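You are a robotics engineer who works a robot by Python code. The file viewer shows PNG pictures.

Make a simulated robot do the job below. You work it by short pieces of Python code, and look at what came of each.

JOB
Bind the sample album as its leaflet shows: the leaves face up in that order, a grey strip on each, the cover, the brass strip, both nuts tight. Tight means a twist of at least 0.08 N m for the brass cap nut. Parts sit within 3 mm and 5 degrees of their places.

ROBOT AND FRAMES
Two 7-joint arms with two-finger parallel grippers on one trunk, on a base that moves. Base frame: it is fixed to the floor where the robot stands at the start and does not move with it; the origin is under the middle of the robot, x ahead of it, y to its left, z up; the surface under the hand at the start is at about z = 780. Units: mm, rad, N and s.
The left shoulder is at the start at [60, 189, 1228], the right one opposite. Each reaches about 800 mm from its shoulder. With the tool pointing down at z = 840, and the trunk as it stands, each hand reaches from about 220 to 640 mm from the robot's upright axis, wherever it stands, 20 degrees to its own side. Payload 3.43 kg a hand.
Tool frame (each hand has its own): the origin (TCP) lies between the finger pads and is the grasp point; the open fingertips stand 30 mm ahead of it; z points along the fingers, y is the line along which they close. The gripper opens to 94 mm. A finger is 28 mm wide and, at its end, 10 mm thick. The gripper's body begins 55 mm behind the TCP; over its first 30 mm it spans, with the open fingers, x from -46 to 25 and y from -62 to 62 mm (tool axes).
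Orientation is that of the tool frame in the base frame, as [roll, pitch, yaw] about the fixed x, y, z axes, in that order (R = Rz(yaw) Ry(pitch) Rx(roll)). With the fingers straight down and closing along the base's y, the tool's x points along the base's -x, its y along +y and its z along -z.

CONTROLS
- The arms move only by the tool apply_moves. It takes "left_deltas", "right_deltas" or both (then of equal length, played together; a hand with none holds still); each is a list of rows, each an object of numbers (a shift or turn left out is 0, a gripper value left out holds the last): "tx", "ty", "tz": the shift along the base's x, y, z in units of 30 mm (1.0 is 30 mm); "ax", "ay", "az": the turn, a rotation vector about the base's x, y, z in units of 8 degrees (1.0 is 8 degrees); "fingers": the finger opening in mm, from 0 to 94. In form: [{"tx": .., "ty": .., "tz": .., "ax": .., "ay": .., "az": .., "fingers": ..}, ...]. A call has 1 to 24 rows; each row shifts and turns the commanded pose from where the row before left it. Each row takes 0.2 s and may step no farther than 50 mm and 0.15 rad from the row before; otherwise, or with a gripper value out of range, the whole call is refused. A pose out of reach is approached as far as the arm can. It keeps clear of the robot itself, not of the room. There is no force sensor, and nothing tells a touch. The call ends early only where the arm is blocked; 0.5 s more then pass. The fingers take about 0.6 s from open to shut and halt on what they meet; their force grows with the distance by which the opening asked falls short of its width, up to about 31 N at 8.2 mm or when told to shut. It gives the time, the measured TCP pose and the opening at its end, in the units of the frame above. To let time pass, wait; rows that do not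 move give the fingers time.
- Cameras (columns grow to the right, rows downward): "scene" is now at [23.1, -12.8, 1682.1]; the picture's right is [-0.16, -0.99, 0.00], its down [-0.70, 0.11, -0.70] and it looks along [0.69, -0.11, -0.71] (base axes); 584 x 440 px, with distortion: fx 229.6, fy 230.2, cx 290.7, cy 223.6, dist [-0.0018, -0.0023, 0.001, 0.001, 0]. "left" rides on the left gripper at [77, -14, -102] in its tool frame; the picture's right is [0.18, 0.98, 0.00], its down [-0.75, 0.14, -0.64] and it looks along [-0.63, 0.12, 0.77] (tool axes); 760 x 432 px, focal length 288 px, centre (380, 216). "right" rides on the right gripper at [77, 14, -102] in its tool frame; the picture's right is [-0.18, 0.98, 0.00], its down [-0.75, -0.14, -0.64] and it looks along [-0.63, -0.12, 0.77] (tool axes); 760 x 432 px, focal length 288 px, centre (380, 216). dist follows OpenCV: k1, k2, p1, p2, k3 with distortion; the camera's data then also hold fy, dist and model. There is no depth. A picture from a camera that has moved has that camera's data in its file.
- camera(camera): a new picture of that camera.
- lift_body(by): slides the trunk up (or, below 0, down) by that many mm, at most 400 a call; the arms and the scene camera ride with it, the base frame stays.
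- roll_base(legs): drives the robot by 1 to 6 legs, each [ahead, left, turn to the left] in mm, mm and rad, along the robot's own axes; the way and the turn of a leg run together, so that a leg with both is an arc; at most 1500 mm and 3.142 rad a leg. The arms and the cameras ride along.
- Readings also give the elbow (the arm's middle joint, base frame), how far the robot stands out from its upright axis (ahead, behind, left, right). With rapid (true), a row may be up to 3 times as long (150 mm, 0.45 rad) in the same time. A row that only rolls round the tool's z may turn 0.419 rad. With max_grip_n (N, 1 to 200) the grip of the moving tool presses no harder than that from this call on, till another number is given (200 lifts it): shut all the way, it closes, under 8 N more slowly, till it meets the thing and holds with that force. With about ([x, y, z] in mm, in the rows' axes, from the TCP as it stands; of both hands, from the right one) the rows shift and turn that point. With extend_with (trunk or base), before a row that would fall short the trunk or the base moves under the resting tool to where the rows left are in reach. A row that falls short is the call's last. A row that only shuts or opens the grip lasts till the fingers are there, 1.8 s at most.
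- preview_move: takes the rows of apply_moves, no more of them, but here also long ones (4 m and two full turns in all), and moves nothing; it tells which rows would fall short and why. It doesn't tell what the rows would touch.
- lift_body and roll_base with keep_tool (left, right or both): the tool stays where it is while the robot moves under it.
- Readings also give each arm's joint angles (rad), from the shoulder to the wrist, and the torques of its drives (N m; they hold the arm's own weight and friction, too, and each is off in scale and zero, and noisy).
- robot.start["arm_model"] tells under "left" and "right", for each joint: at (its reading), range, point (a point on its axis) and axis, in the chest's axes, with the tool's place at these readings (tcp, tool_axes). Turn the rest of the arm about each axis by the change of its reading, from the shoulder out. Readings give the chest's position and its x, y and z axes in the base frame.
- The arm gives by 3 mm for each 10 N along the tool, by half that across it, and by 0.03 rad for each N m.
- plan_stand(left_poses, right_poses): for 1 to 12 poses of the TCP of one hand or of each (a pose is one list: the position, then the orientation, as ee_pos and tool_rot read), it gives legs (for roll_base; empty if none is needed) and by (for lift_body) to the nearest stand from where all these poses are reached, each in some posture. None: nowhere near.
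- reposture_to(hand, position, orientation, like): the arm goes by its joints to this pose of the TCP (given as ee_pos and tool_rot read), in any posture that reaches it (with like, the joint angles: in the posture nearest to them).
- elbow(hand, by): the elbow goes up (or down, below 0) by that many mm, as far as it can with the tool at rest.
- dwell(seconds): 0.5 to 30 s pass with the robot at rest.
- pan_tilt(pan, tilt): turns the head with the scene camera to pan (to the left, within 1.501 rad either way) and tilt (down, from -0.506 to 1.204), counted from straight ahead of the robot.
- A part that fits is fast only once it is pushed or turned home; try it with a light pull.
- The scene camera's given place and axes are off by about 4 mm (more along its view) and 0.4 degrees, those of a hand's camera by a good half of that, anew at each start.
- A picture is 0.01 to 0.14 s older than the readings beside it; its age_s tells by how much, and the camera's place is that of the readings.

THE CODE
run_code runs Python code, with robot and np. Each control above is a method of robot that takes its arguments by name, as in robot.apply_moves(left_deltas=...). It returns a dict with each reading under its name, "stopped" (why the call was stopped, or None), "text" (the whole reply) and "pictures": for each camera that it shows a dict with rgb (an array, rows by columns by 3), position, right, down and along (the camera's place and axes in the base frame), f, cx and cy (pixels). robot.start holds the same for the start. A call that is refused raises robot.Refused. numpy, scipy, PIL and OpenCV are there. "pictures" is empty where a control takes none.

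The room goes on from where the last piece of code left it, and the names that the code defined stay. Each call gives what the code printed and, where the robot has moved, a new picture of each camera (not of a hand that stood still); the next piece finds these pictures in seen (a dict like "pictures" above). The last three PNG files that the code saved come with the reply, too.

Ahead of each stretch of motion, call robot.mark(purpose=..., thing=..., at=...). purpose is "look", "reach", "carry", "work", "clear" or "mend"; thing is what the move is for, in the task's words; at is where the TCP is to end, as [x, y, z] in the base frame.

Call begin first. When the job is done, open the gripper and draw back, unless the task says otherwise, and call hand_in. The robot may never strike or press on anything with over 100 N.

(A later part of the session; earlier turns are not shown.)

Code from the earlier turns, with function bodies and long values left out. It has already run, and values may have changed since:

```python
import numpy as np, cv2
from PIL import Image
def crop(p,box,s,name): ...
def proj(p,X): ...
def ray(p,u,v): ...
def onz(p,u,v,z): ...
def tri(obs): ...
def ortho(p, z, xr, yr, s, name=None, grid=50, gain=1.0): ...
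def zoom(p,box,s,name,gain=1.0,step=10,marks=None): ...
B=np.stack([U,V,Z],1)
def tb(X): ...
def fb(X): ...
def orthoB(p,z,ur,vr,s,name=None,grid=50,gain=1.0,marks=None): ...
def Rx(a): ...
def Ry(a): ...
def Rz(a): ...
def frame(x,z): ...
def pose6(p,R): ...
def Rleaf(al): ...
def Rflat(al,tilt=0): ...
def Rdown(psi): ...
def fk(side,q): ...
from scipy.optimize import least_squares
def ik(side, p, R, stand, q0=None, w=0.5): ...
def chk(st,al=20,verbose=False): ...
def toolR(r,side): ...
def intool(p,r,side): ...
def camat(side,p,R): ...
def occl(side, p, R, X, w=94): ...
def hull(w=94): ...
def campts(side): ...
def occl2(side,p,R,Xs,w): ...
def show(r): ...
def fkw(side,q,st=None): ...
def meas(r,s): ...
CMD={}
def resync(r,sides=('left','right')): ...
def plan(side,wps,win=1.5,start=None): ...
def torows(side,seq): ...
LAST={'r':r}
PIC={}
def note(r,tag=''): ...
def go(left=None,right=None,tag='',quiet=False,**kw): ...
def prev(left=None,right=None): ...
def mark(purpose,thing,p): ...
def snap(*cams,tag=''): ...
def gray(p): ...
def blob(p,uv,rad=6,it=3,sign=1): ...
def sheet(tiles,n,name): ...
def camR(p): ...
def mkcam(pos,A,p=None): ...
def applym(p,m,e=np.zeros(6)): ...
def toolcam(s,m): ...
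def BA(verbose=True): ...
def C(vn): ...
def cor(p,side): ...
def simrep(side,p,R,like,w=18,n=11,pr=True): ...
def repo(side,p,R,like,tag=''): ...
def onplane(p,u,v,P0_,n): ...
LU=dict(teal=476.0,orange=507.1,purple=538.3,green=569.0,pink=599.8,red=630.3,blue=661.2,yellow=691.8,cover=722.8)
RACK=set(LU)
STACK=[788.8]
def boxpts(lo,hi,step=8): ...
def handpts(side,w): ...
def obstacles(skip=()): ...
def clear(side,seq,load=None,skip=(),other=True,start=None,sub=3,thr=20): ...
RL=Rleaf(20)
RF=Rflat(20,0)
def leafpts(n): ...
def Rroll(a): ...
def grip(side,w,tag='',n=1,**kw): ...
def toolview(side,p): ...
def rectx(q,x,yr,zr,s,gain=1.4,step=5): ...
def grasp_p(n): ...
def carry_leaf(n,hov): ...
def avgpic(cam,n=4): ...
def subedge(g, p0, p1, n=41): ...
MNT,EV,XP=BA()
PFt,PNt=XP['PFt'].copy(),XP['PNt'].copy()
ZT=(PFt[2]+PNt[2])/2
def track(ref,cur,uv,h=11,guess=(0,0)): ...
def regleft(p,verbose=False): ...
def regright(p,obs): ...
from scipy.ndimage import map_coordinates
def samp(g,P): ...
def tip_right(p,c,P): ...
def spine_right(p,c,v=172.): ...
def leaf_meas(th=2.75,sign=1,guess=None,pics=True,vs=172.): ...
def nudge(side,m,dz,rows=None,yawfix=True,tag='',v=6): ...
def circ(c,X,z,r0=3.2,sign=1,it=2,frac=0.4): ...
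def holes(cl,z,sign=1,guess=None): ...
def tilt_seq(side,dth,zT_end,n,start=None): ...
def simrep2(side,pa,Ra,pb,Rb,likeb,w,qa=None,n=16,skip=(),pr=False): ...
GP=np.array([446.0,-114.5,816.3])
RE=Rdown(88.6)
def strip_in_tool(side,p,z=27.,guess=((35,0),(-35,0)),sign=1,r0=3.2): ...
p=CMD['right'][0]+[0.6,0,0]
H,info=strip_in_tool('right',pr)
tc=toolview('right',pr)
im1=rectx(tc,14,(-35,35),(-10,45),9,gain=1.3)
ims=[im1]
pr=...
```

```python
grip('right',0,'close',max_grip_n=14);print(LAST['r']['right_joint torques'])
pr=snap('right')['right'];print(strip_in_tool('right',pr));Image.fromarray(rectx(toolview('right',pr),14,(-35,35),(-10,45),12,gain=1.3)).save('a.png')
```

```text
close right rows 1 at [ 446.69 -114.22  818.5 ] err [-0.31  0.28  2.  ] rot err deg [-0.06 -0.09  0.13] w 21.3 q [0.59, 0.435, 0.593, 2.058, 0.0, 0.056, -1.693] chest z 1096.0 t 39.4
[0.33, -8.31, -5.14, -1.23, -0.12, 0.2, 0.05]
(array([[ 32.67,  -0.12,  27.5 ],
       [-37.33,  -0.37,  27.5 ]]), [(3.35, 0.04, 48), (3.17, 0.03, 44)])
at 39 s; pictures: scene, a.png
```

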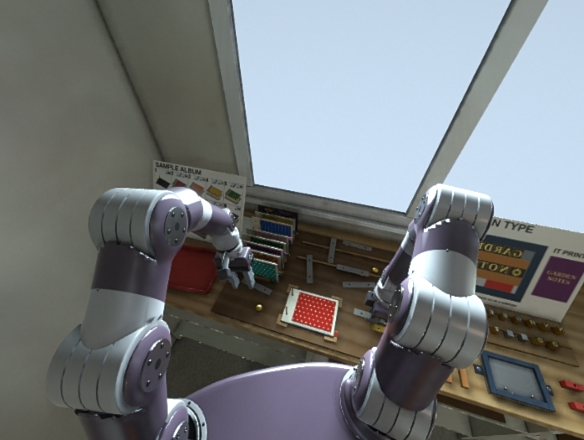

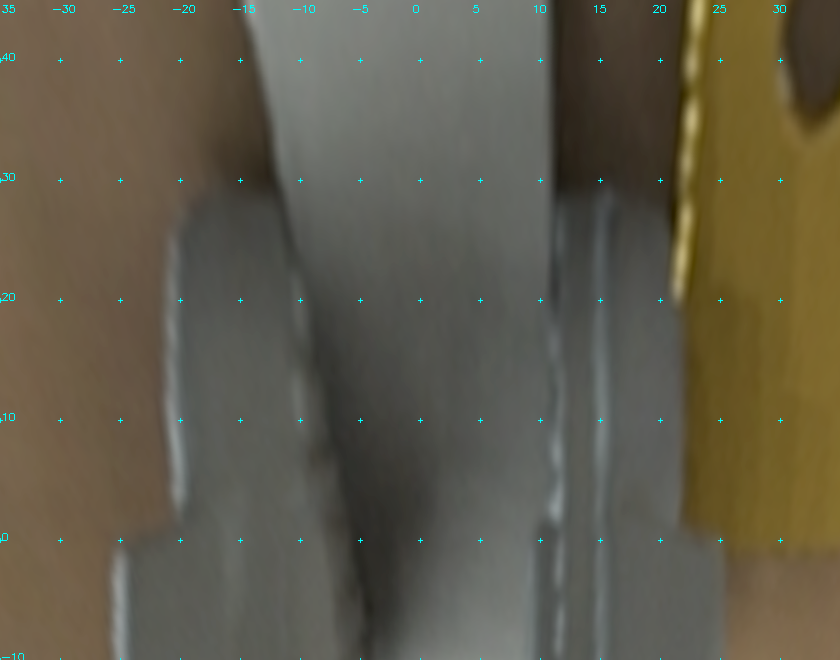

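```python
PM=(PFt+PNt)/2;PYAW=np.degrees(np.arctan2(*(PFt-PNt)[[1,0]]))
def strip_target(H,gap,psi=180,th=2.7):
    a=np.degrees(np.arctan2(H[0,1]-H[1,1],H[0,0]-H[1,0]))   # strip's angle about tool z
    R=Rdown(psi+PYAW+a);c=H.mean(0)+[0,0,th]
    return np.array([PM[0],PM[1],ZT+gap])-R@c,R
def strippts(H,th=2.7): return boxpts([-60,-11,0],[60,11,th],5)+H.mean(0)
H,info=strip_in_tool('right',pr)
pT,RT=strip_target(H,6);print(pT,PYAW)
p,R,w=CMD['right']
s=plan('right',[(p+[0,0,22],R,0,12),([pT[0]+15,pT[1]-110,893],Rdown(150),0,35),(pT+[0,-8,8],RT,0,30),(pT,RT,0,6)])
clear('right',s,strippts(H));t=prev(right=s)
if 'every row' in t:
    mark('carry','grey strip 1',pT);go(right=s,tag='strip hover')
    S_=snap('left','right');print(strip_in_tool('right',S_['right']))
    zoom(S_['left'],(120,0,300,200),5,'a.png',gain=1.2)
    zoom(S_['right'],(290,0,490,270),4,'b.png',gain=1.2)
```

```text
[410.24 160.6  881.77] -0.2835633935376759
clear 17 {('hand', 'board'): (2.4, 0), ('hand', 'bench'): (7.9, 0), ('hand', 'postF'): (16.8, 16), ('load', 'board'): (2.2, 0), ('load', 'bench'): (7.7, 0), ('load', 'postF'): (5.6, 16), ('load', 'postN'): (5.6, 16)}
17 rows: every row is in reach
strip hover right rows 17 at [411.23 160.8  881.5 ] err [ 0.99  0.2  -0.27] rot err deg [-0.15  0.23 -0.21] w 21.0 q [-0.347, 0.386, 0.428, 1.953, 0.0, 0.377, -2.344] chest z 1095.0 t 43.4
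(array([[ 35.38,   0.04,  24.73],
       [-34.62,   0.16,  24.73]]), [(2.01, 0.14, 48), (3.44, 0.11, 48)])
at 43 s; pictures: scene, right, a.png, b.png
```

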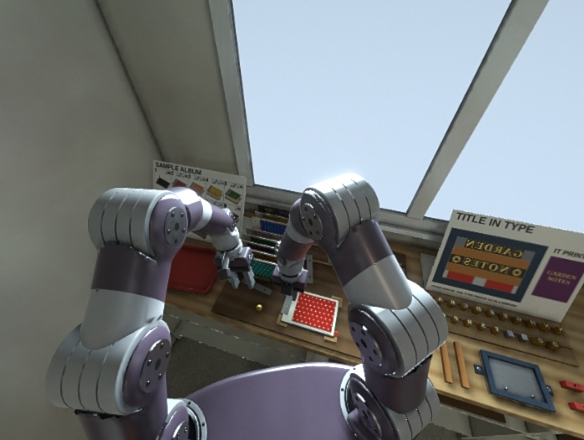

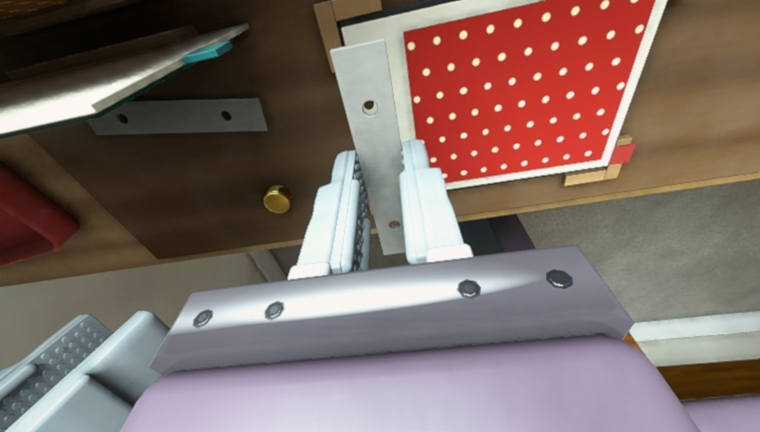

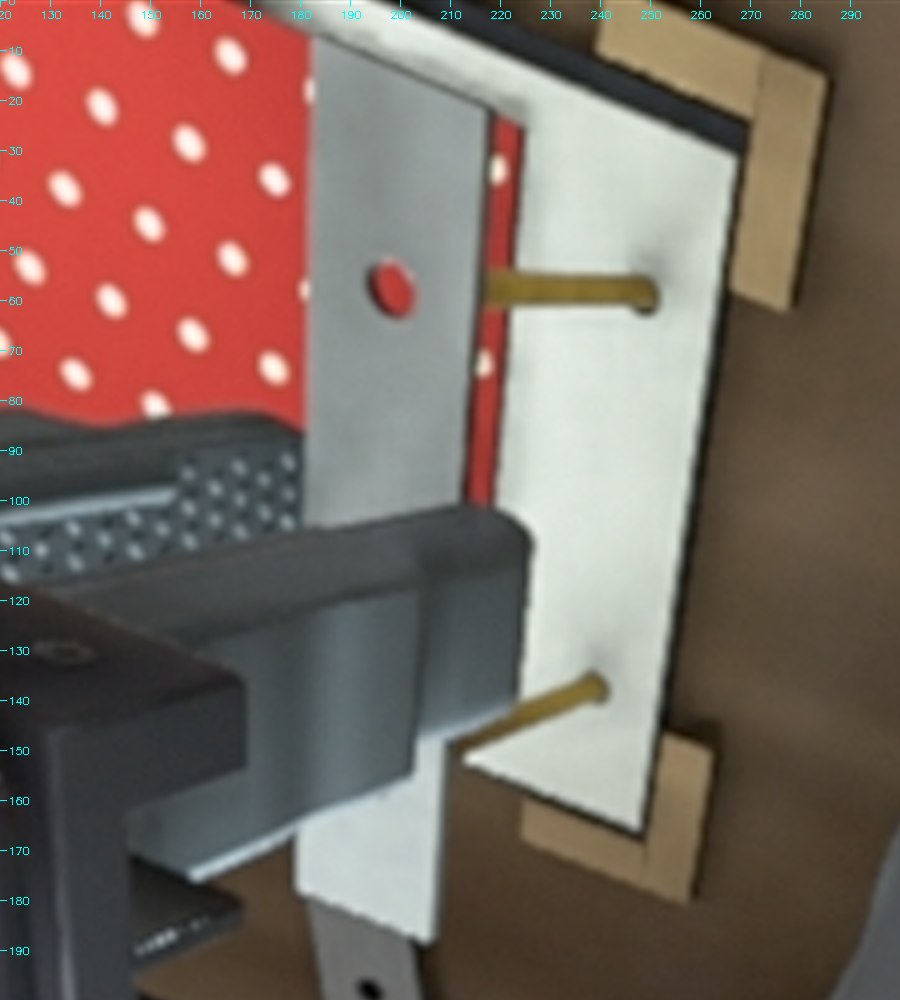

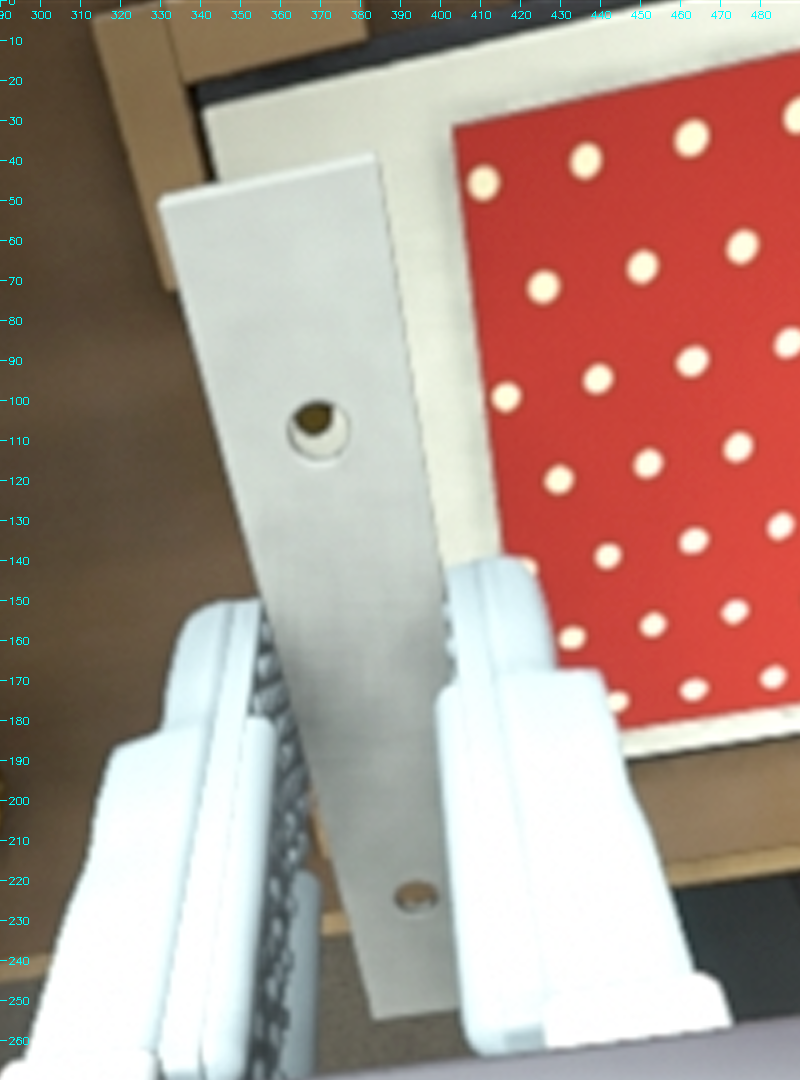

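```python
R7=S_['right'];L7=S_['left'];c7=cor(R7,'right')
Image.fromarray(np.vstack([np.hstack([zoom(R7,(355,92,385,122),14,None,step=5,marks=[proj(c7,fb(PFt))]),zoom(R7,(380,210,410,240),14,None,step=5),zoom(L7,(184,44,214,74),14,None,step=5)]),
 np.hstack([zoom(R7,(305,0,345,40),10.5,None,step=5,gain=1.3,marks=[proj(c7,fb(XP['Jfl']))]),zoom(R7,(600,150,640,190),10.5,None,step=5,gain=1.2,marks=[proj(c7,fb(XP['Jnr']))]),zoom(R7,(206,95,246,135),10.5,None,step=5,gain=1.4,marks=[proj(c7,fb(XP['H1']))])])])).save('a.png')
```

```text
at 43 s; pictures: a.png
```

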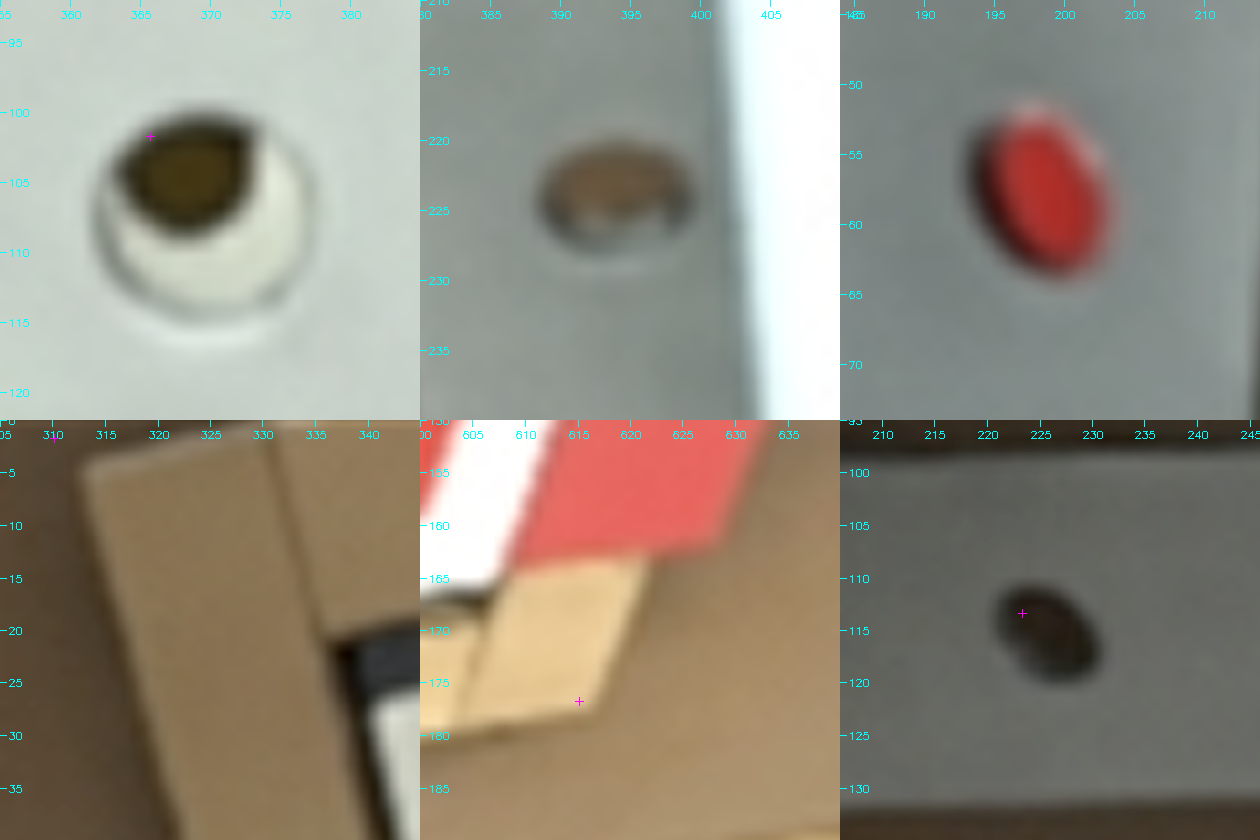

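```python
b2=blob(R7,proj(c7,fb(XP['H2']))+[2,2],9);print(b2)
cr,e=regright(R7,[(XP['Jfl'],(312.8,4.6)),(XP['Jnr'],(616.8,177.7)),(XP['H1'],(225.8,115.4)),(XP['H2'],b2[:2]),(PFt,(368.2,103.7)),(PFt,(368.2,103.7))]);print(e[:3],np.degrees(e[3:]))
for X,uv in [(XP['Jfl'],(312.8,4.6)),(XP['Jnr'],(616.8,177.7)),(XP['H1'],(225.8,115.4)),(XP['H2'],b2[:2]),(PFt,(368.2,103.7))]: print(proj(cr,fb(X))-uv)
tc=toolcam('right',MNT['right']);print('holes in picture, from grasp',proj(tc,H))
def toolpose(cr,side='right'):
    tc=toolcam(side,MNT[side]);R=camR(cr)@camR(tc).T;return tb(cr['position']-R@tc['position']),B.T@R
pt,Rt=toolpose(cr);Hw=H@Rt.T+pt;print(pt,Hw-[PFt,PNt])
cl=regleft(L7);X,rad,e_,n=circ(cl,PNt,Hw[1,2]);print('left near',X-PNt,rad,e_,n)
REFR={'cam':cr};REFR['pts']=[tb(onz(cr,u,v,z)) for u,v,z in [(322,14,791),(330,70,791),(614,177,791),(566,184,791),(157,258,787),(277,198,797),(226,115,789.6),(265,128,789.6),(124,118,789.6)]]
```

```text
[122.25 118.09  45.83  71.61]
[1.2  0.3  0.05] [-0.   -0.09 -0.11]
[-0.17 -0.3 ]
[-0.19  0.03]
[ 0.13 -0.22]
[-0.08 -0.06]
[0.08 0.2 ]
holes in picture, from grasp [[369.54 108.52]
 [393.8  224.61]]
[410.32 160.14 879.63] [[ 0.09 -0.77  6.55]
 [ 0.05 -0.31  6.56]]
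left near [ 1.41 -1.7   6.56] 3.3056818114618216 0.07244287930829851 48
at 43 s; pictures: none, as the robot has not moved
```

```python
def regref(REF_,p,side,verbose=False,h=11,thr=0.9):
    c0=REF_['cam'];g=cor(p,side);X=[];Y=[]
    for P in REF_['pts']:
        uv=proj(c0,fb(P));gs=proj(g,fb(P))-uv
        if not(h<(uv+gs)[0]<759-h and 3<(uv+gs)[1]<431-h): continue
        d,cc=track(c0,p,uv,h=h,guess=gs)
        if verbose: print(uv.round(),d,round(cc,3))
        if cc>thr and np.abs(d-gs).max()<7: X.append(fb(P));Y.append(uv+d)
    X=np.array(X);Y=np.array(Y)
    f=lambda e:np.r_[((proj(applym(g,np.zeros(6),e),X)-Y)/0.12).ravel(),e[:3]/0.9,e[3:]/0.0015]
    s=least_squares(f,np.zeros(6),x_scale=[1,1,1,.003,.003,.003],loss='soft_l1');c=applym(g,np.zeros(6),s.x);c['rgb']=p['rgb']
    if verbose or len(X)<4: print('reg',len(X),s.x[:3],np.degrees(s.x[3:]),np.abs(proj(c,X)-Y).max())
    return c
def circ2(c,X,z,r0=3.25):
    """rim of a hole by colour difference from the surrounding surface (any content)"""
    img=c['rgb'].astype(float);X=np.array([X[0],X[1],z],float);th=np.arange(48)*2*np.pi/48;D=np.c_[np.cos(th),np.sin(th),0*th];rs=np.arange(r0+3,1.0,-0.05)
    for it in range(3):
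        uv=proj(c,fb(X+D[:,None,:]*rs[None,:,None]));I=np.stack([map_coordinates(img[...,k],[uv[...,1],uv[...,0]],order=1,mode='nearest') for k in range(3)],-1)
        bg=np.median(I[:,:14],axis=1,keepdims=True);d=np.linalg.norm(I-bg,axis=2);E=[];W=[]
        for i in range(48):
            k0=np.argmax(d[i]>22)
            if d[i].max()<=22 or k0<10: continue
            pk=d[i,k0:k0+18].max();k=np.argmax(d[i]>max(0.5*pk,14));E.append(X[:2]+D[i,:2]*rs[k])
        E=np.array(E)
        s=least_squares(lambda x:np.r_[np.linalg.norm(E-x[:2],axis=1)-x[2],(x[2]-r0)*1.0],[X[0],X[1],r0],loss='cauchy',f_scale=0.15);X[:2]=s.x[:2]
    return X,s.x[2],np.median(np.abs(s.fun)),len(E)
def strip_meas(H,th=2.7,verbose=False):
    S_=snap('left','right');cr=regref(REFR,S_['right'],'right',verbose);cl=regleft(S_['left'])
    pt,Rt=toolpose(cr);Hw=H@Rt.T+pt;zr=Hw[1,2]+1.5
    X,rad,e_,n=circ2(cl,Hw[1]+[0.5,0,0],zr);o=tb(cl['position']);X2=o+(X-o)*(Hw[1,1]-o[1])/(X-o)[1]
    off=np.array([[X2[0]-PNt[0],Hw[1,1]-PNt[1]],[X2[0]-PNt[0],Hw[0,1]-PFt[1]]]);yaw=np.degrees((off[1,1]-off[0,1])/70)
    print('right says',(Hw[::-1]-[PNt,PFt]).ravel(),'left',X-PNt,round(rad,2),round(e_,2),n,'-> off',off.ravel(),'gap',round(X2[2]-th-ZT,2),'yaw',round(yaw,2))
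    pr=S_['right'];m1=proj(cr,fb(PFt));m2=proj(cr,fb(PNt));m3=proj(cl,fb([PNt[0],PNt[1],X2[2]]))
    Image.fromarray(np.hstack([zoom(pr,(355,92,385,122),14,None,step=0,marks=[m1]),zoom(pr,(380,210,410,240),14,None,step=0,marks=[m2]),zoom(S_['left'],(188,42,218,72),14,None,step=0,marks=[m3])])).save('a.png')
    return dict(gap=np.array([X2[2]-th-ZT]),off=off,yaw=yaw,H=Hw)
HS=H.copy()
m=strip_meas(HS,verbose=True)
nudge('right',m,1.6-m['gap'].mean(),tag='align',v=3)
m=strip_meas(HS,verbose=True)
```

```text
[322.  14.] [0.02 0.  ] 0.999
[330.  70.] [-0.02 -0.  ] 1.0
[614. 177.] [ 0.   -0.01] 1.0
[566. 184.] [-0.01  0.  ] 1.0
[157. 258.] [0.03 0.  ] 0.999
[277. 198.] [-0.01  0.01] 1.0
[226. 115.] [ 0.   -0.02] 0.998
[265. 128.] [0.01 0.03] 0.998
[124. 118.] [-0. -0.] 0.997
reg 9 [1.27 0.28 0.  ] [ 0.01 -0.07 -0.1 ] 0.0299422740632167
right says [ 0.07 -0.3   6.56  0.11 -0.76  6.52] left [ 0.53 -0.24  8.06] 3.61 0.09 48 -> off [ 0.55 -0.3   0.55 -0.76] gap 5.28 yaw -0.38
align right rows 3 at [408.58 160.09 876.8 ] err [-1.11 -1.06 -1.29] rot err deg [-0.15 -0.17 -0.07] w 21.0 q [-0.356, 0.391, 0.438, 1.958, -0.012, 0.351, -2.334] chest z 1095.0 t 44.5
[322.  14.] [-0.36 -3.01] 0.989
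[330.  70.] [-0.21 -0.75] 0.999
[614. 177.] [4.23 4.15] 0.992
[566. 184.] [3.34 3.93] 0.992
[157. 258.] [-5.5   1.56] 0.998
[277. 198.] [-2.56  1.51] 0.969
[226. 115.] [-3.55 -0.93] 0.992
[265. 128.] [-2.62 -0.23] 0.995
[124. 118.] [-6.42 -1.82] 0.972
reg 9 [ 0.57  0.39 -1.07] [ 0.02  0.05 -0.06] 0.34454433816523533
right says [-1.66 -0.31  1.6  -1.62 -0.18  2.07] left [-0.85 -0.45  3.1 ] 3.43 0.08 48 -> off [-0.9  -0.31 -0.9  -0.18] gap 0.61 yaw 0.1
at 44 s; pictures: scene, right, a.png
```

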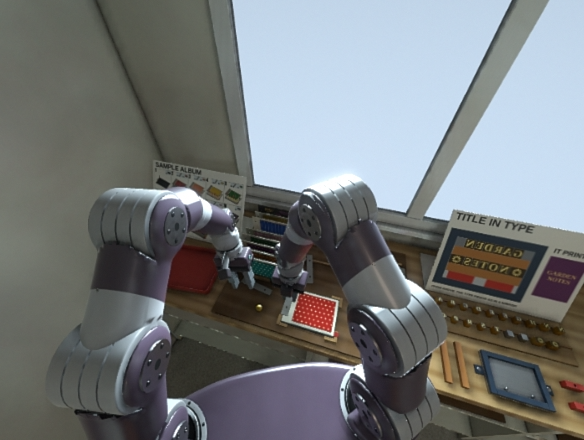

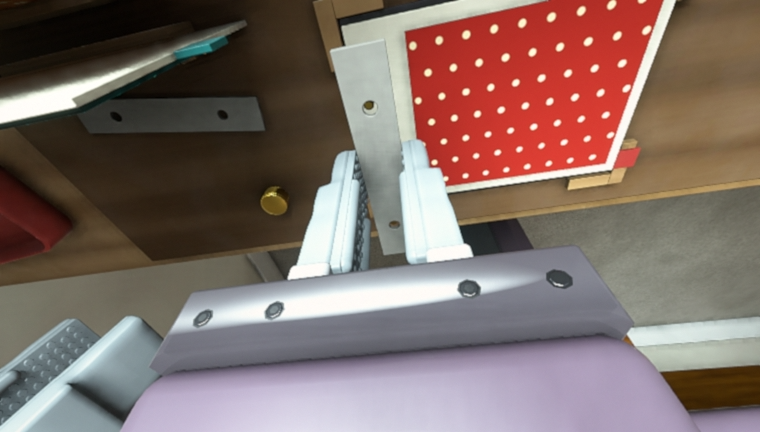

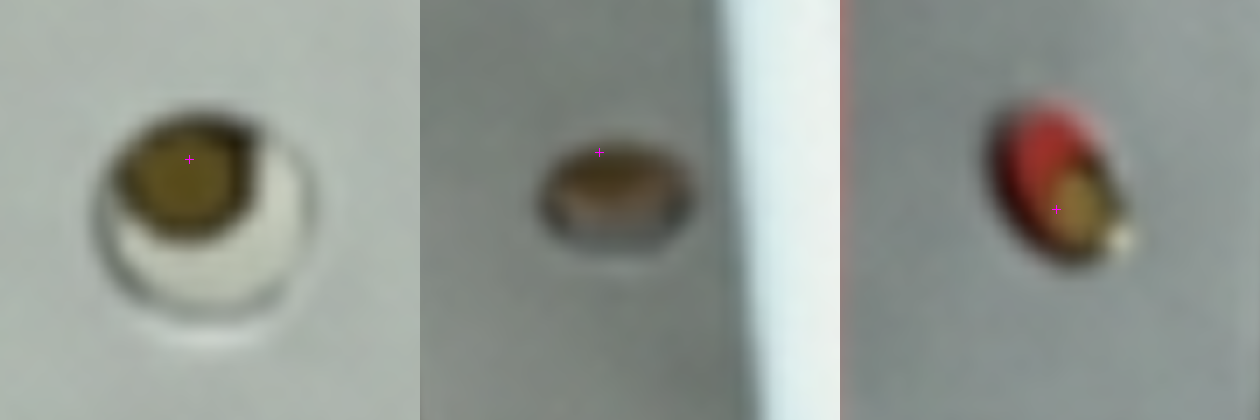

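```python
p,R,w=CMD['right'];d=np.array([0.6,0.5,0])
mark('work','grey strip 1 (thread onto the posts)',p+d-[0,0,6])
r=go(right=[(p+d,R,w),(p+d-[0,0,1],R,w),(p+d-[0,0,3],R,w),(p+d-[0,0,6],R,w)],tag='thread');print(r['right_joint torques'])
def strip_look():
    S_=snap('left','right');pr=S_['right']
    Image.fromarray(np.hstack([zoom(pr,(320,30,430,260),3.6,None,step=10)[:820],zoom(S_['left'],(170,0,290,200),4.1,None,step=10)[:820]])).save('a.png');return S_
S_=strip_look()
```

```text
thread right rows 4 at [408.93 162.14 871.9 ] err [-1.36  0.5  -0.19] rot err deg [-0.15 -0.06 -0.13] w 21.0 q [-0.358, 0.408, 0.44, 1.943, -0.012, 0.347, -2.332] chest z 1095.0 t 45.6
[0.3, -11.63, -8.11, -3.03, 0.07, -0.08, -0.05]
Traceback (most recent call last):
  File "code52", line 8, in <module>
    S_=strip_look()
  File "code52", line 7, in strip_look
    Image.fromarray(np.hstack([zoom(pr,(320,30,430,260),3.6,None,step=10)[:820],zoom(S_['left'],(170,0,290,200),4.1,None,step=10)[:820]])).save('a.png');return S_
                    ~~~~~~~~~^^^^^^^^^^^^^^^^^^^^^^^^^^^^^^^^^^^^^^^^^^^^^^^^^^^^^^^^^^^^^^^^^^^^^^^^^^^^^^^^^^^^^^^^^^^^^^^^^^^^^^^^^^^^
ValueError: all the input array dimensions except for the concatenation axis must match exactly, but along dimension 0, the array at index 0 has size 820 and the array at index 1 has size 819
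at 46 s; pictures: scene, right
```

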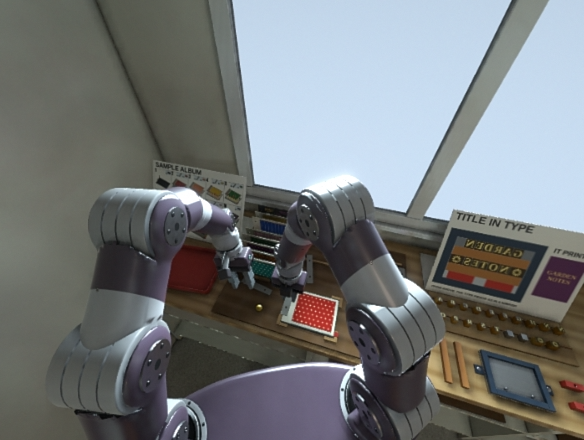

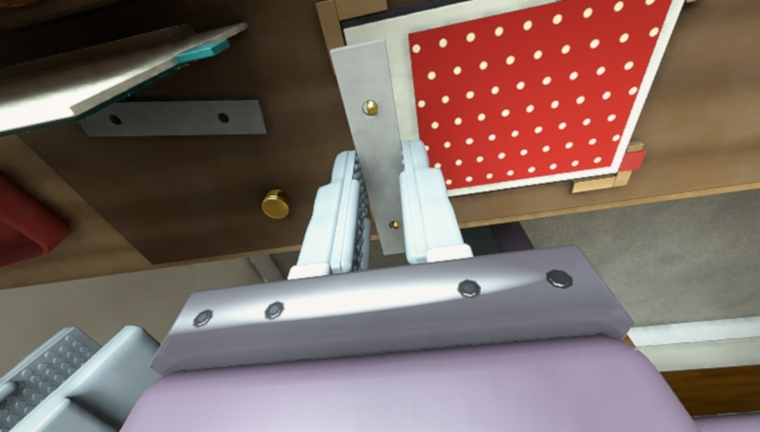

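```python
def hs(ims,name=None):
    h=max(i.shape[0] for i in ims);im=np.hstack([np.pad(i,((0,h-i.shape[0]),(0,4),(0,0))) for i in ims])
    if name: Image.fromarray(im).save(name)
    return im
def strip_look():
    S_=snap('left','right');pr=S_['right']
    hs([zoom(pr,(320,30,430,260),3.6,None,step=10),zoom(S_['left'],(170,0,290,200),4.1,None,step=10)],'a.png');return S_
S_=strip_look()
cr=regref(REFR,S_['right'],'right');pt,Rt=toolpose(cr);print((HS@Rt.T+pt)[::-1]-[PNt,PFt])
def pre_p(n): return grasp_p(n)-RL[:,2]*100
qd=LAST['r']['right_joint angles']
for pa,Ra in [([410,160,890],Rdown(180)),([430,110,915],Rdown(190)),([450,80,915],Rx(15)@Rdown(200))]:
    for n in ('orange',):
        simrep2('right',pa,Ra,pre_p(n),RL,[0.3,0.4,1.2,1.3,-1.6,-1.15,-2.8],16,qa=qd)
```

```text
[[-0.81  1.6  -2.12]
 [-0.78  1.67 -1.72]]
q0 [-0.35  0.37  0.42  1.96  0.    0.4  -2.35] 0.0 q1 [ 0.34  0.32  1.17  1.32 -1.59 -1.21 -2.79] 0.0 len 243.0 box [410.   151.03 878.26] [572.44 178.03 910.2 ]
clear 15 {('hand', 'postF'): (8.8, 0), ('hand', 'green'): (0.0, 9), ('hand', 'purple'): (3.9, 11), ('hand', 'teal'): (22.3, 1), ('hand', 'pink'): (7.6, 9), ('hand', 'orange'): (13.6, 13)}
q0 [-0.19  0.27  0.4   2.04  0.    0.43 -2.68] 0.0 q1 [ 0.34  0.32  1.17  1.32 -1.59 -1.21 -2.79] 0.0 len 255.0 box [430.   109.69 896.91] [585.75 160.29 915.  ]
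clear 15 {('hand', 'green'): (13.4, 10), ('hand', 'purple'): (13.1, 12), ('hand', 'teal'): (27.6, 14), ('hand', 'pink'): (22.0, 9), ('hand', 'orange'): (17.7, 13)}
q0 [ 0.09  0.48  0.    2.36 -2.26 -0.32 -0.83] 0.0 q1 [ 0.34  0.32  1.17  1.32 -1.59 -1.21 -2.79] 0.0 len 106.0 box [450.    80.   898.27] [507.3  151.43 915.  ]
clear 15 {('hand', 'postF'): (30.1, 8), ('hand', 'purple'): (27.5, 14), ('hand', 'teal'): (24.5, 12), ('hand', 'orange'): (24.6, 13)}
at 46 s; pictures: a.png
```

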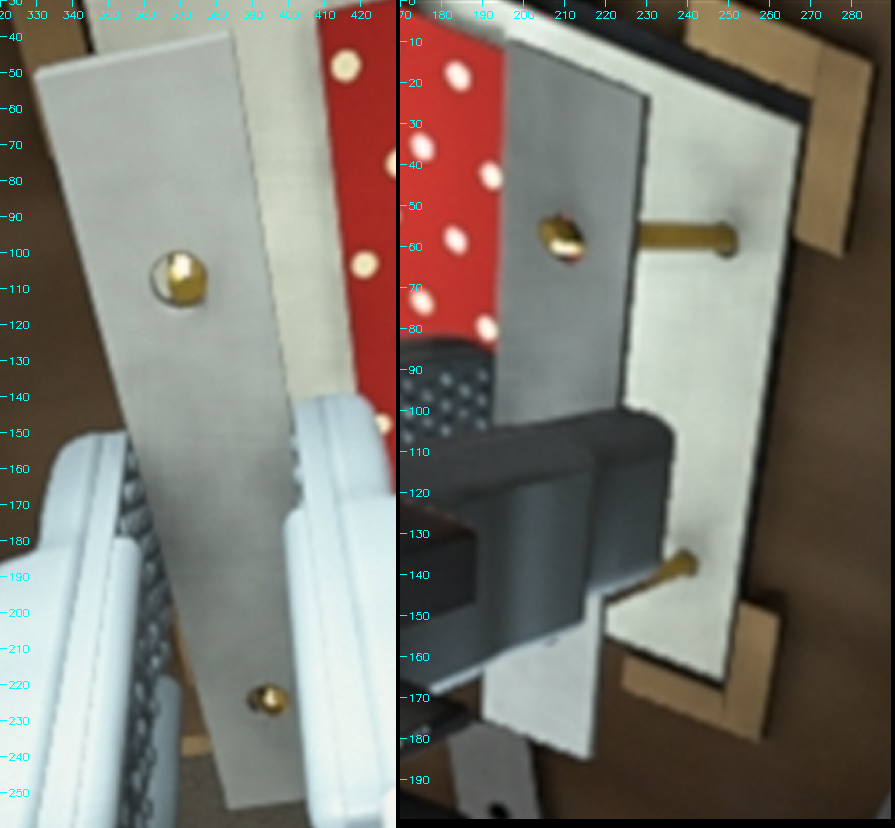

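```python
def pre_p(n): return grasp_p(n)-RL[:,2]*120
UP=(np.array([432,92,915.]),Rdown(192))
p,R,w=CMD['right'];pd=np.array([p[0]+0.2,p[1]-0.5,827.5])
mark('carry','grey strip 1 (down the posts)',pd)
r=go(right=plan('right',[(pd+[0,0,8],R,0,11),(pd,R,0,5)],win=1.2),tag='seat');print(r['right_joint torques'])
S_=strip_look()
mark('clear','grey strip 1',UP[0])
s=[(pd,R,30)]+plan('right',[(pd+[0,0,62],R,30,24),(UP[0],UP[1],16,30)],start=(pd,R,30))
clear('right',s,skip=('stack',))
go(right=s,tag='up',max_grip_n=200)
STACK[0]=795.6
S_=snap('left','right',tag='strip1 placed');zoom(S_['left'],(120,0,320,220),4,'b.png',gain=1.1)
simrep2('right',*CMD['right'][:2],pre_p('orange'),RL,[0.3,0.4,1.2,1.3,-1.6,-1.15,-2.8],16)
```

```text
seat right rows 7 at [409.22 160.84 826.5 ] err [-1.27 -0.31 -1.  ] rot err deg [-0.15 -0.17 -0.13] w 21.0 q [-0.353, 0.517, 0.497, 1.89, -0.016, 0.234, -2.33] chest z 1095.1 t 47.3
[-0.14, -11.08, -7.53, -1.96, 0.0, 0.03, 0.11]
clear 8 {('hand', 'board'): (12.0, 0), ('hand', 'bench'): (17.5, 0), ('hand', 'postF'): (17.1, 4)}
up right rows 8 at [432.9   92.15 913.2 ] err [ 0.9   0.15 -1.8 ] rot err deg [ 0.25  0.11 -0.08] w 16.3 q [-0.136, 0.239, 0.422, 2.066, 0.009, 0.412, -2.777] chest z 1095.0 t 50.1
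q0 [-0.14  0.24  0.42  2.06 -0.    0.42 -2.77] 0.0 q1 [ 0.4   0.29  1.16  1.35 -1.65 -1.23 -2.78] 0.0 len 261.0 box [432.    90.65 900.09] [589.25 141.18 917.04]
clear 15 {('hand', 'green'): (32.1, 11), ('hand', 'purple'): (32.2, 12), ('hand', 'pink'): (38.6, 9), ('hand', 'orange'): (37.3, 13)}
at 50 s; pictures: scene, right, a.png, b.png
```

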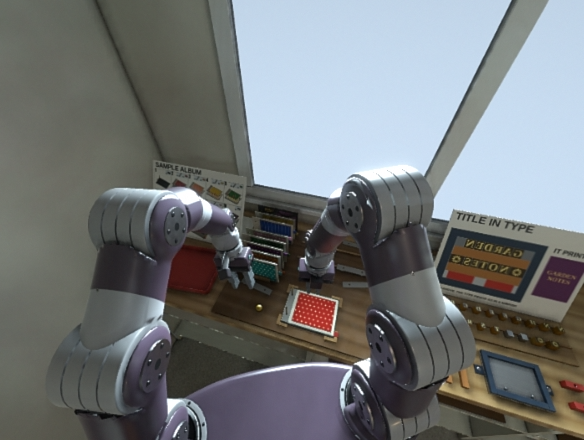

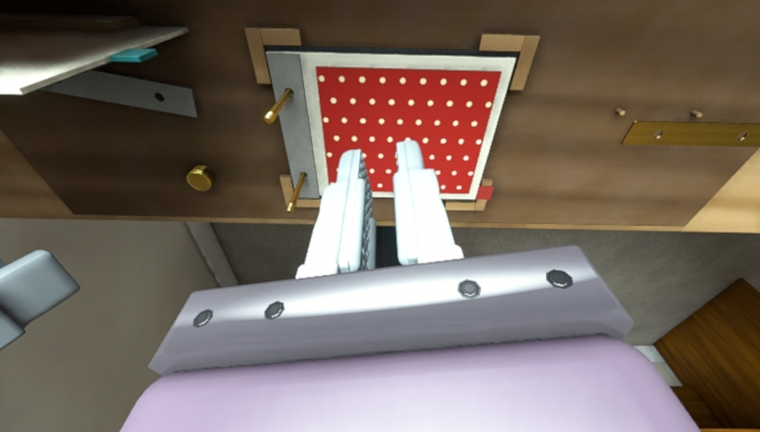

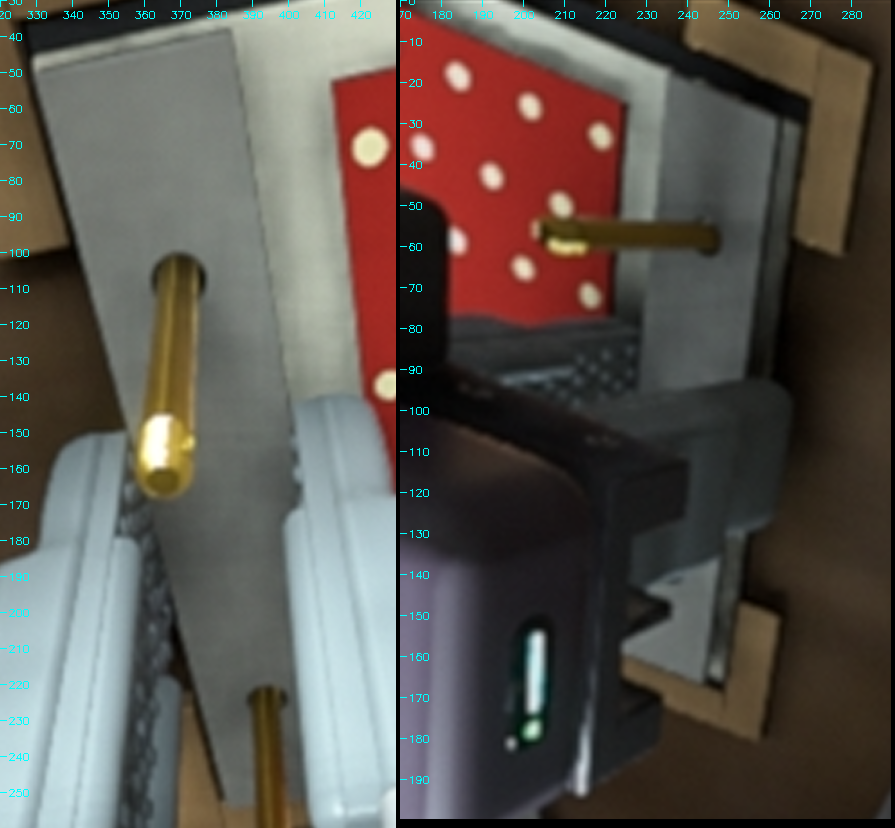

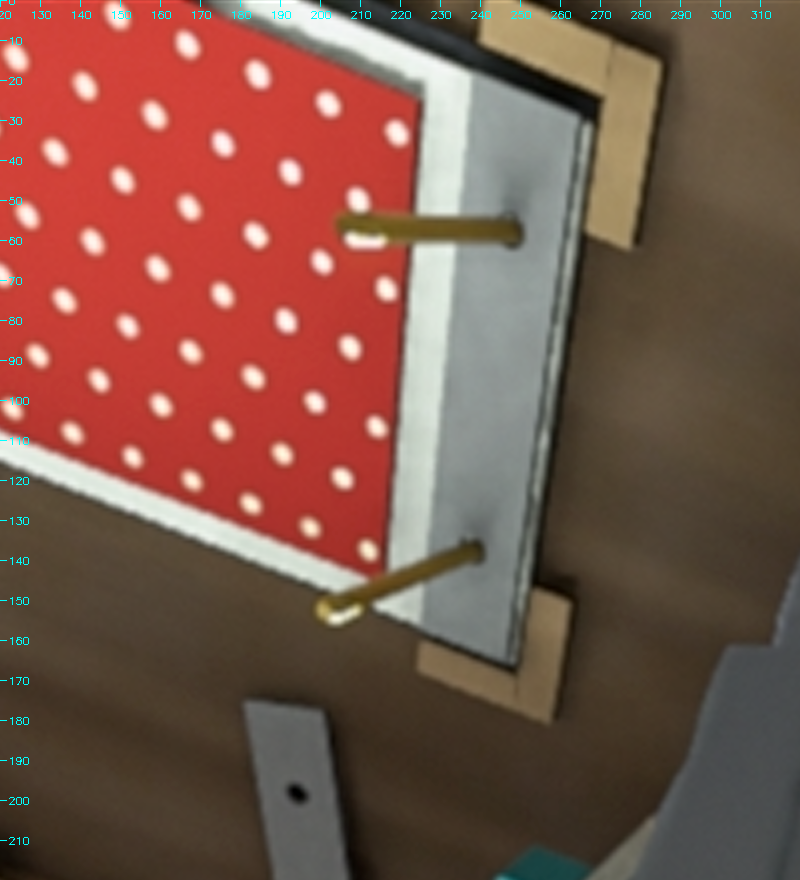

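```python
def posts_check(name='b.png'):
    pl=PIC['left'];cl=regleft(pl);ims=[]
    th=np.linspace(0,6.28,10)
    for P in (PNt,PFt):
        m=proj(cl,fb(P));mk=[m]+[proj(cl,fb(P+[2.45*s*0.95,2.45*s*0.3,-z])) for s in (-1,1) for z in (8,14)]
        ims.append(zoom(pl,(m[0]-10,m[1]-12,m[0]+30,m[1]+12),14,None,step=0,marks=mk))
    hs(ims,name)
posts_check()
def grasp_p(n): return np.array([LU[n]+1.2,245,876.])
def to_leaf(n,u=None):
    p=pre_p(n)
    if u: p[0]=u
    q1,o=simrep2('right',*CMD['right'][:2],p,RL,[0.3,0.4+(p[0]-500)/300,1.2-(p[0]-500)/250,1.3,-1.6,-1.15,-2.7],16)
    assert min([v[0] for v in o.values()]+[99])>15
    mark('reach',n+(' leaf' if n!='cover' else ''),p);repo('right',p,RL,q1,'pre '+n)
def leaf_check(n):
    pr=snap('right')['right'];c=cor(pr,'right');top=[LU[n],222.5,906] if n!='cover' else [LU[n],219.5,914]
    m=proj(c,fb(top));g=gray(pr)
    zoom(pr,(m[0]-60,max(0,m[1]-60),m[0]+60,m[1]+110),5,'a.png',gain=1.3,marks=[m,proj(c,fb(np.array(top)+[0,40,0])),proj(c,fb(np.array(top)+[1,0,-40]))])
to_leaf('orange');leaf_check('orange')
```

```text
q0 [-0.14  0.24  0.42  2.06 -0.    0.42 -2.77] 0.0 q1 [ 0.4   0.3   1.16  1.35 -1.65 -1.23 -2.78] 0.0 len 261.0 box [432.    90.68 900.13] [589.87 141.29 917.04]
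clear 15 {('hand', 'green'): (31.8, 11), ('hand', 'purple'): (32.2, 12), ('hand', 'pink'): (38.3, 9), ('hand', 'orange'): (37.4, 13)}
pre orange right at [509.99 131.68 917.5 ] err [ 1.69 -0.55  0.46] rot err [ 0.02 -0.03 -0.07] q [0.4, 0.62, 0.576, 1.791, -1.581, -1.218, -2.978] chest 1093.9 t 52.9
at 53 s; pictures: scene, right, b.png, a.png
```

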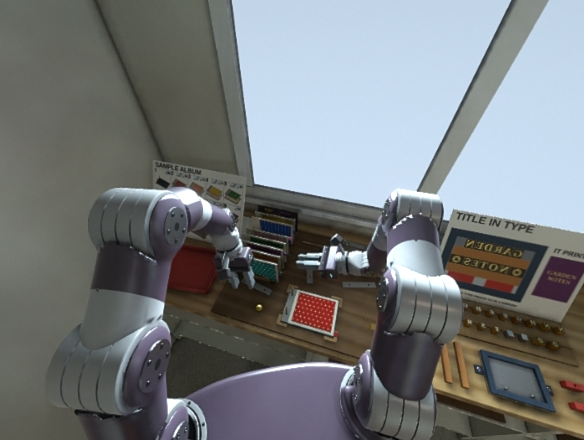

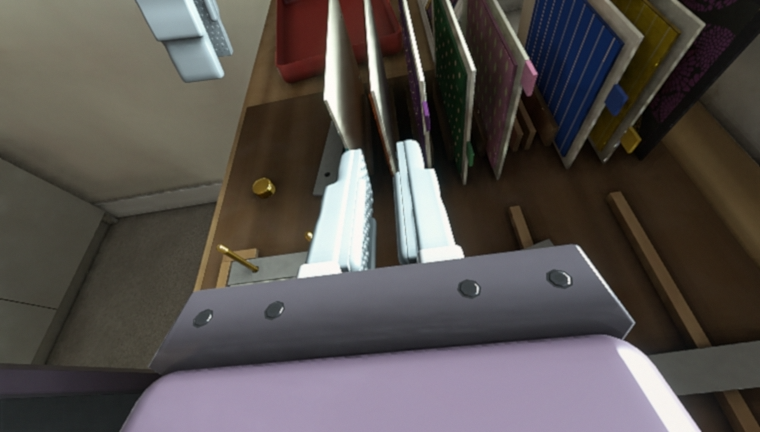

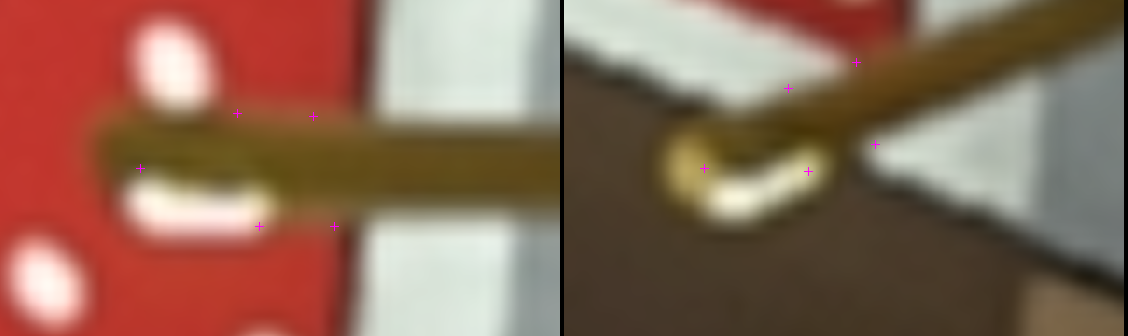

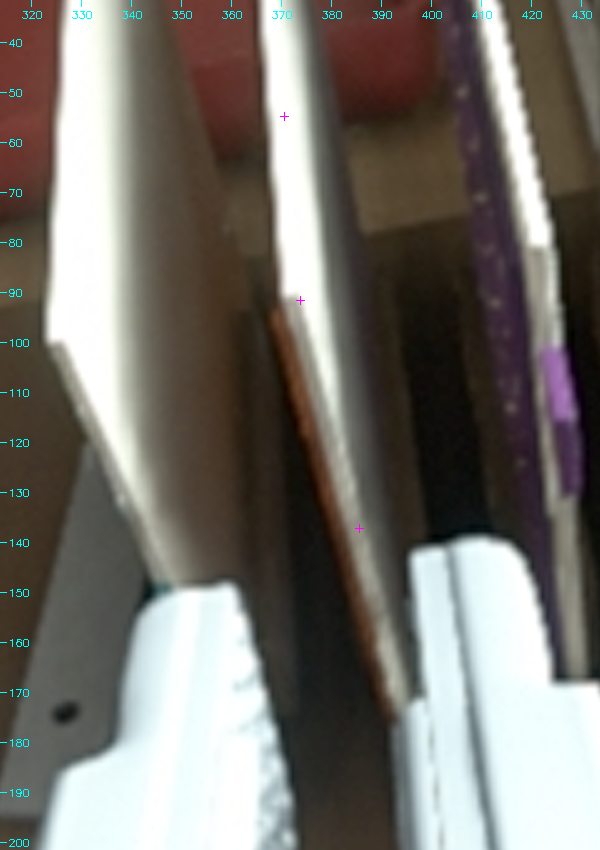

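```python
def leaf_meas(th=2.75,vs=172.,dark=False):
    S_=snap('left','right');pl,pr=S_['left'],S_['right'];cl=regleft(pl);cr=cor(pr,'right')
    tz=[onplane(cr,*tip_right(pr,cr,P),P,[0,1,0])[2] for P in (PNt,PFt)]
    k=spine_right(pr,cr,vs);gap=np.array([np.polyval(k,P[0])-t for P,t in zip((PNt,PFt),tz)])
    H=[];info=[]
    for P,gp in zip((PNt,PFt),gap):
        z=ZT+gp+th;b=blob(pl,proj(cl,fb([P[0],P[1],z])),13,it=3);X,rad,e,n=circ(cl,tb(onz(cl,*b[:2],z)),z);H.append(X);info.append((round(float(rad),2),round(float(e),2)))
    H=np.array(H);off=H-[PNt,PFt];yaw=np.degrees((off[1,1]-off[0,1])/70)
    o=tb(cl['position']);H2=o+(H-o)*70/np.linalg.norm(H[0]-H[1])
    print('gap',gap,'off near',off[0,:2],'far',off[1,:2],'yaw',round(yaw,2),'| by spacing gap',round(H2[:,2].mean()-ZT-th,2),info)
    mk=[proj(cl,fb([P[0],P[1],h[2]])) for P,h in zip((PNt,PFt),H)]
    im=[zoom(pl,(m[0]-16,m[1]-12,m[0]+24,m[1]+12),10,None,step=0,marks=[m])[:238,:398] for m in mk]
    hs([np.vstack(im),zoom(pr,(340,0,440,130),3.7,None,step=0)],'a.png')
    return dict(gap=gap,off=off,yaw=yaw,H=H,gap2=H2[:,2].mean()-ZT-th)
RH=Rz(0.18)@RF
def carry_leaf(n,hov,Rh):
    u=CMD['right'][0][0];near=u<545
    wp=[([u,241,900],RL,0,13),([u,53 if not near else 40,908 if not near else 925],RL,0,42)]
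    wp+=[([u-0.45*(u-hov[0]),28 if not near else 5,908 if not near else 920],Rroll(55),0,40,0.145),([hov[0],hov[1]-(0 if not near else 6),hov[2]+18],Rh,0,40,0.145),(hov,Rh,0,7)]
    return wp
def take_leaf(n,hov,Rh):
    g=grasp_p(n);nm=n+(' leaf' if n!='cover' else '')
    s1=plan('right',[(g-RL[:,2]*62,RL,16,28),(g,RL,16,15)])
    o1=clear('right',s1,skip=(n,),thr=12)
    sv=CMD['right'];CMD['right']=[g,RL,0];s2=plan('right',carry_leaf(n,hov,Rh));o=clear('right',s2,leafpts(n),skip=(n,),thr=12);CMD['right']=sv
    t=prev(right=s1+s2)
    assert 'every row' in t and min([v[0] for k,v in o.items() if k[1] not in ('comb','board','bench')]+[99])>2.5
    mark('reach',nm,g);go(right=s1,tag='at '+n)
    r=grip('right',0,'close');pr=snap('right')['right'];zoom(pr,(280,0,500,290),2.5,'b.png',gain=1.4)
    assert 6<r['right_gripper_width']<10.5
    mark('carry',nm,hov);go(right=s2,tag='hover');RACK.discard(n)
take_leaf('orange',np.array([434.6,24.9,856.]),RH)
m=leaf_meas()
```

```text
clear 8 {('hand', 'green'): (11.0, 7), ('hand', 'purple'): (3.0, 4), ('hand', 'teal'): (5.3, 7)}
clear 22 {('hand', 'stack'): (9.1, 21), ('hand', 'green'): (11.9, 0), ('hand', 'purple'): (11.0, 0), ('hand', 'teal'): (11.8, 0), ('load', 'board'): (1.5, 0), ('load', 'bench'): (7.0, 0), ('load', 'postF'): (0.0, 10), ('load', 'postN'): (9.2, 21), ('load', 'comb'): (0.0, 0)}
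30 rows: every row is in reach
Traceback (most recent call last):
  File "code56", line 33, in <module>
    take_leaf('orange',np.array([434.6,24.9,856.]),RH)
    ~~~~~~~~~^^^^^^^^^^^^^^^^^^^^^^^^^^^^^^^^^^^^^^^^^
  File "code56", line 28, in take_leaf
    assert 'every row' in t and min([v[0] for k,v in o.items() if k[1] not in ('comb','board','bench')]+[99])>2.5
           ^^^^^^^^^^^^^^^^^^^^^^^^^^^^^^^^^^^^^^^^^^^^^^^^^^^^^^^^^^^^^^^^^^^^^^^^^^^^^^^^^^^^^^^^^^^^^^^^^^^^^^
AssertionError
at 53 s; pictures: scene
```

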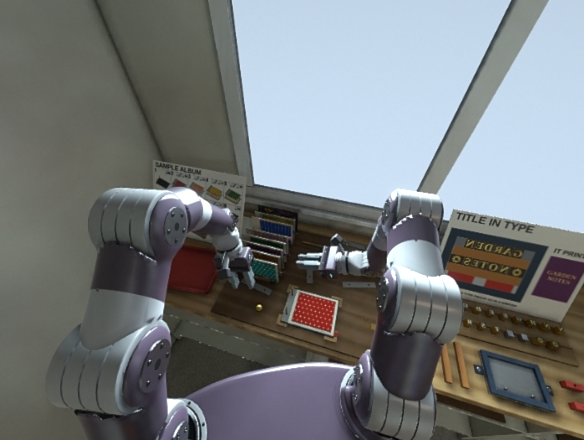

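```python
def carry_leaf(n,hov,Rh):
    u=CMD['right'][0][0]
    if u>590:
        return [([u,241,900],RL,0,13),([u,53,908],RL,0,42),([u-0.45*(u-hov[0]),28,910],Rroll(55),0,40,0.145),([hov[0],hov[1],hov[2]+18],Rh,0,40,0.145),(hov,Rh,0,7)]
    return [([u,241,900],RL,0,13),([u,30,910],RL,0,44),([u-3,-5,910],Rroll(10),0,35,0.145),([u-0.5*(u-hov[0]),-3,905],Rroll(60),0,40,0.145),([hov[0],hov[1]-3,hov[2]+18],Rh,0,40,0.145),(hov,Rh,0,7)]
take_leaf('orange',np.array([434.6,24.9,856.]),RH)
m=leaf_meas()
```

```text
clear 8 {('hand', 'green'): (11.0, 7), ('hand', 'purple'): (3.0, 4), ('hand', 'teal'): (5.3, 7)}
clear 22 {('hand', 'stack'): (9.1, 21), ('hand', 'green'): (11.9, 0), ('hand', 'purple'): (11.0, 0), ('hand', 'teal'): (11.8, 0), ('load', 'board'): (1.5, 0), ('load', 'bench'): (7.0, 0), ('load', 'postF'): (9.2, 21), ('load', 'postN'): (9.2, 21), ('load', 'comb'): (0.0, 0)}
30 rows: every row is in reach
at orange right rows 8 at [509.23 245.   877.3 ] err [ 0.93 -0.    1.3 ] rot err deg [ 0.02 -0.03  0.04] w 16.3 q [0.075, 0.77, 0.59, 1.613, -1.264, -1.166, -2.972] chest z 1093.9 t 54.7
close right rows 1 at [509.14 244.73 877.4 ] err [ 0.84 -0.27  1.4 ] rot err deg [-0.04  0.05 -0.02] w 9.2 q [0.077, 0.768, 0.59, 1.614, -1.265, -1.166, -2.972] chest z 1093.8 t 55.3
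hover right rows 22 at [434.52  25.11 857.5 ] err [-0.08  0.21  1.5 ] rot err deg [-0.06 -0.2  -0.18] w 9.1 q [0.719, 1.117, 0.468, 1.548, -2.196, -1.574, -1.567] chest z 1093.8 t 60.0
gap [5.48 5.71] off near [-1.54  1.14] far [-1.39  1.36] yaw 0.18 | by spacing gap 5.89 [(3.14, 0.07), (3.1, 0.06)]
at 60 s; pictures: scene, right, b.png, a.png
```

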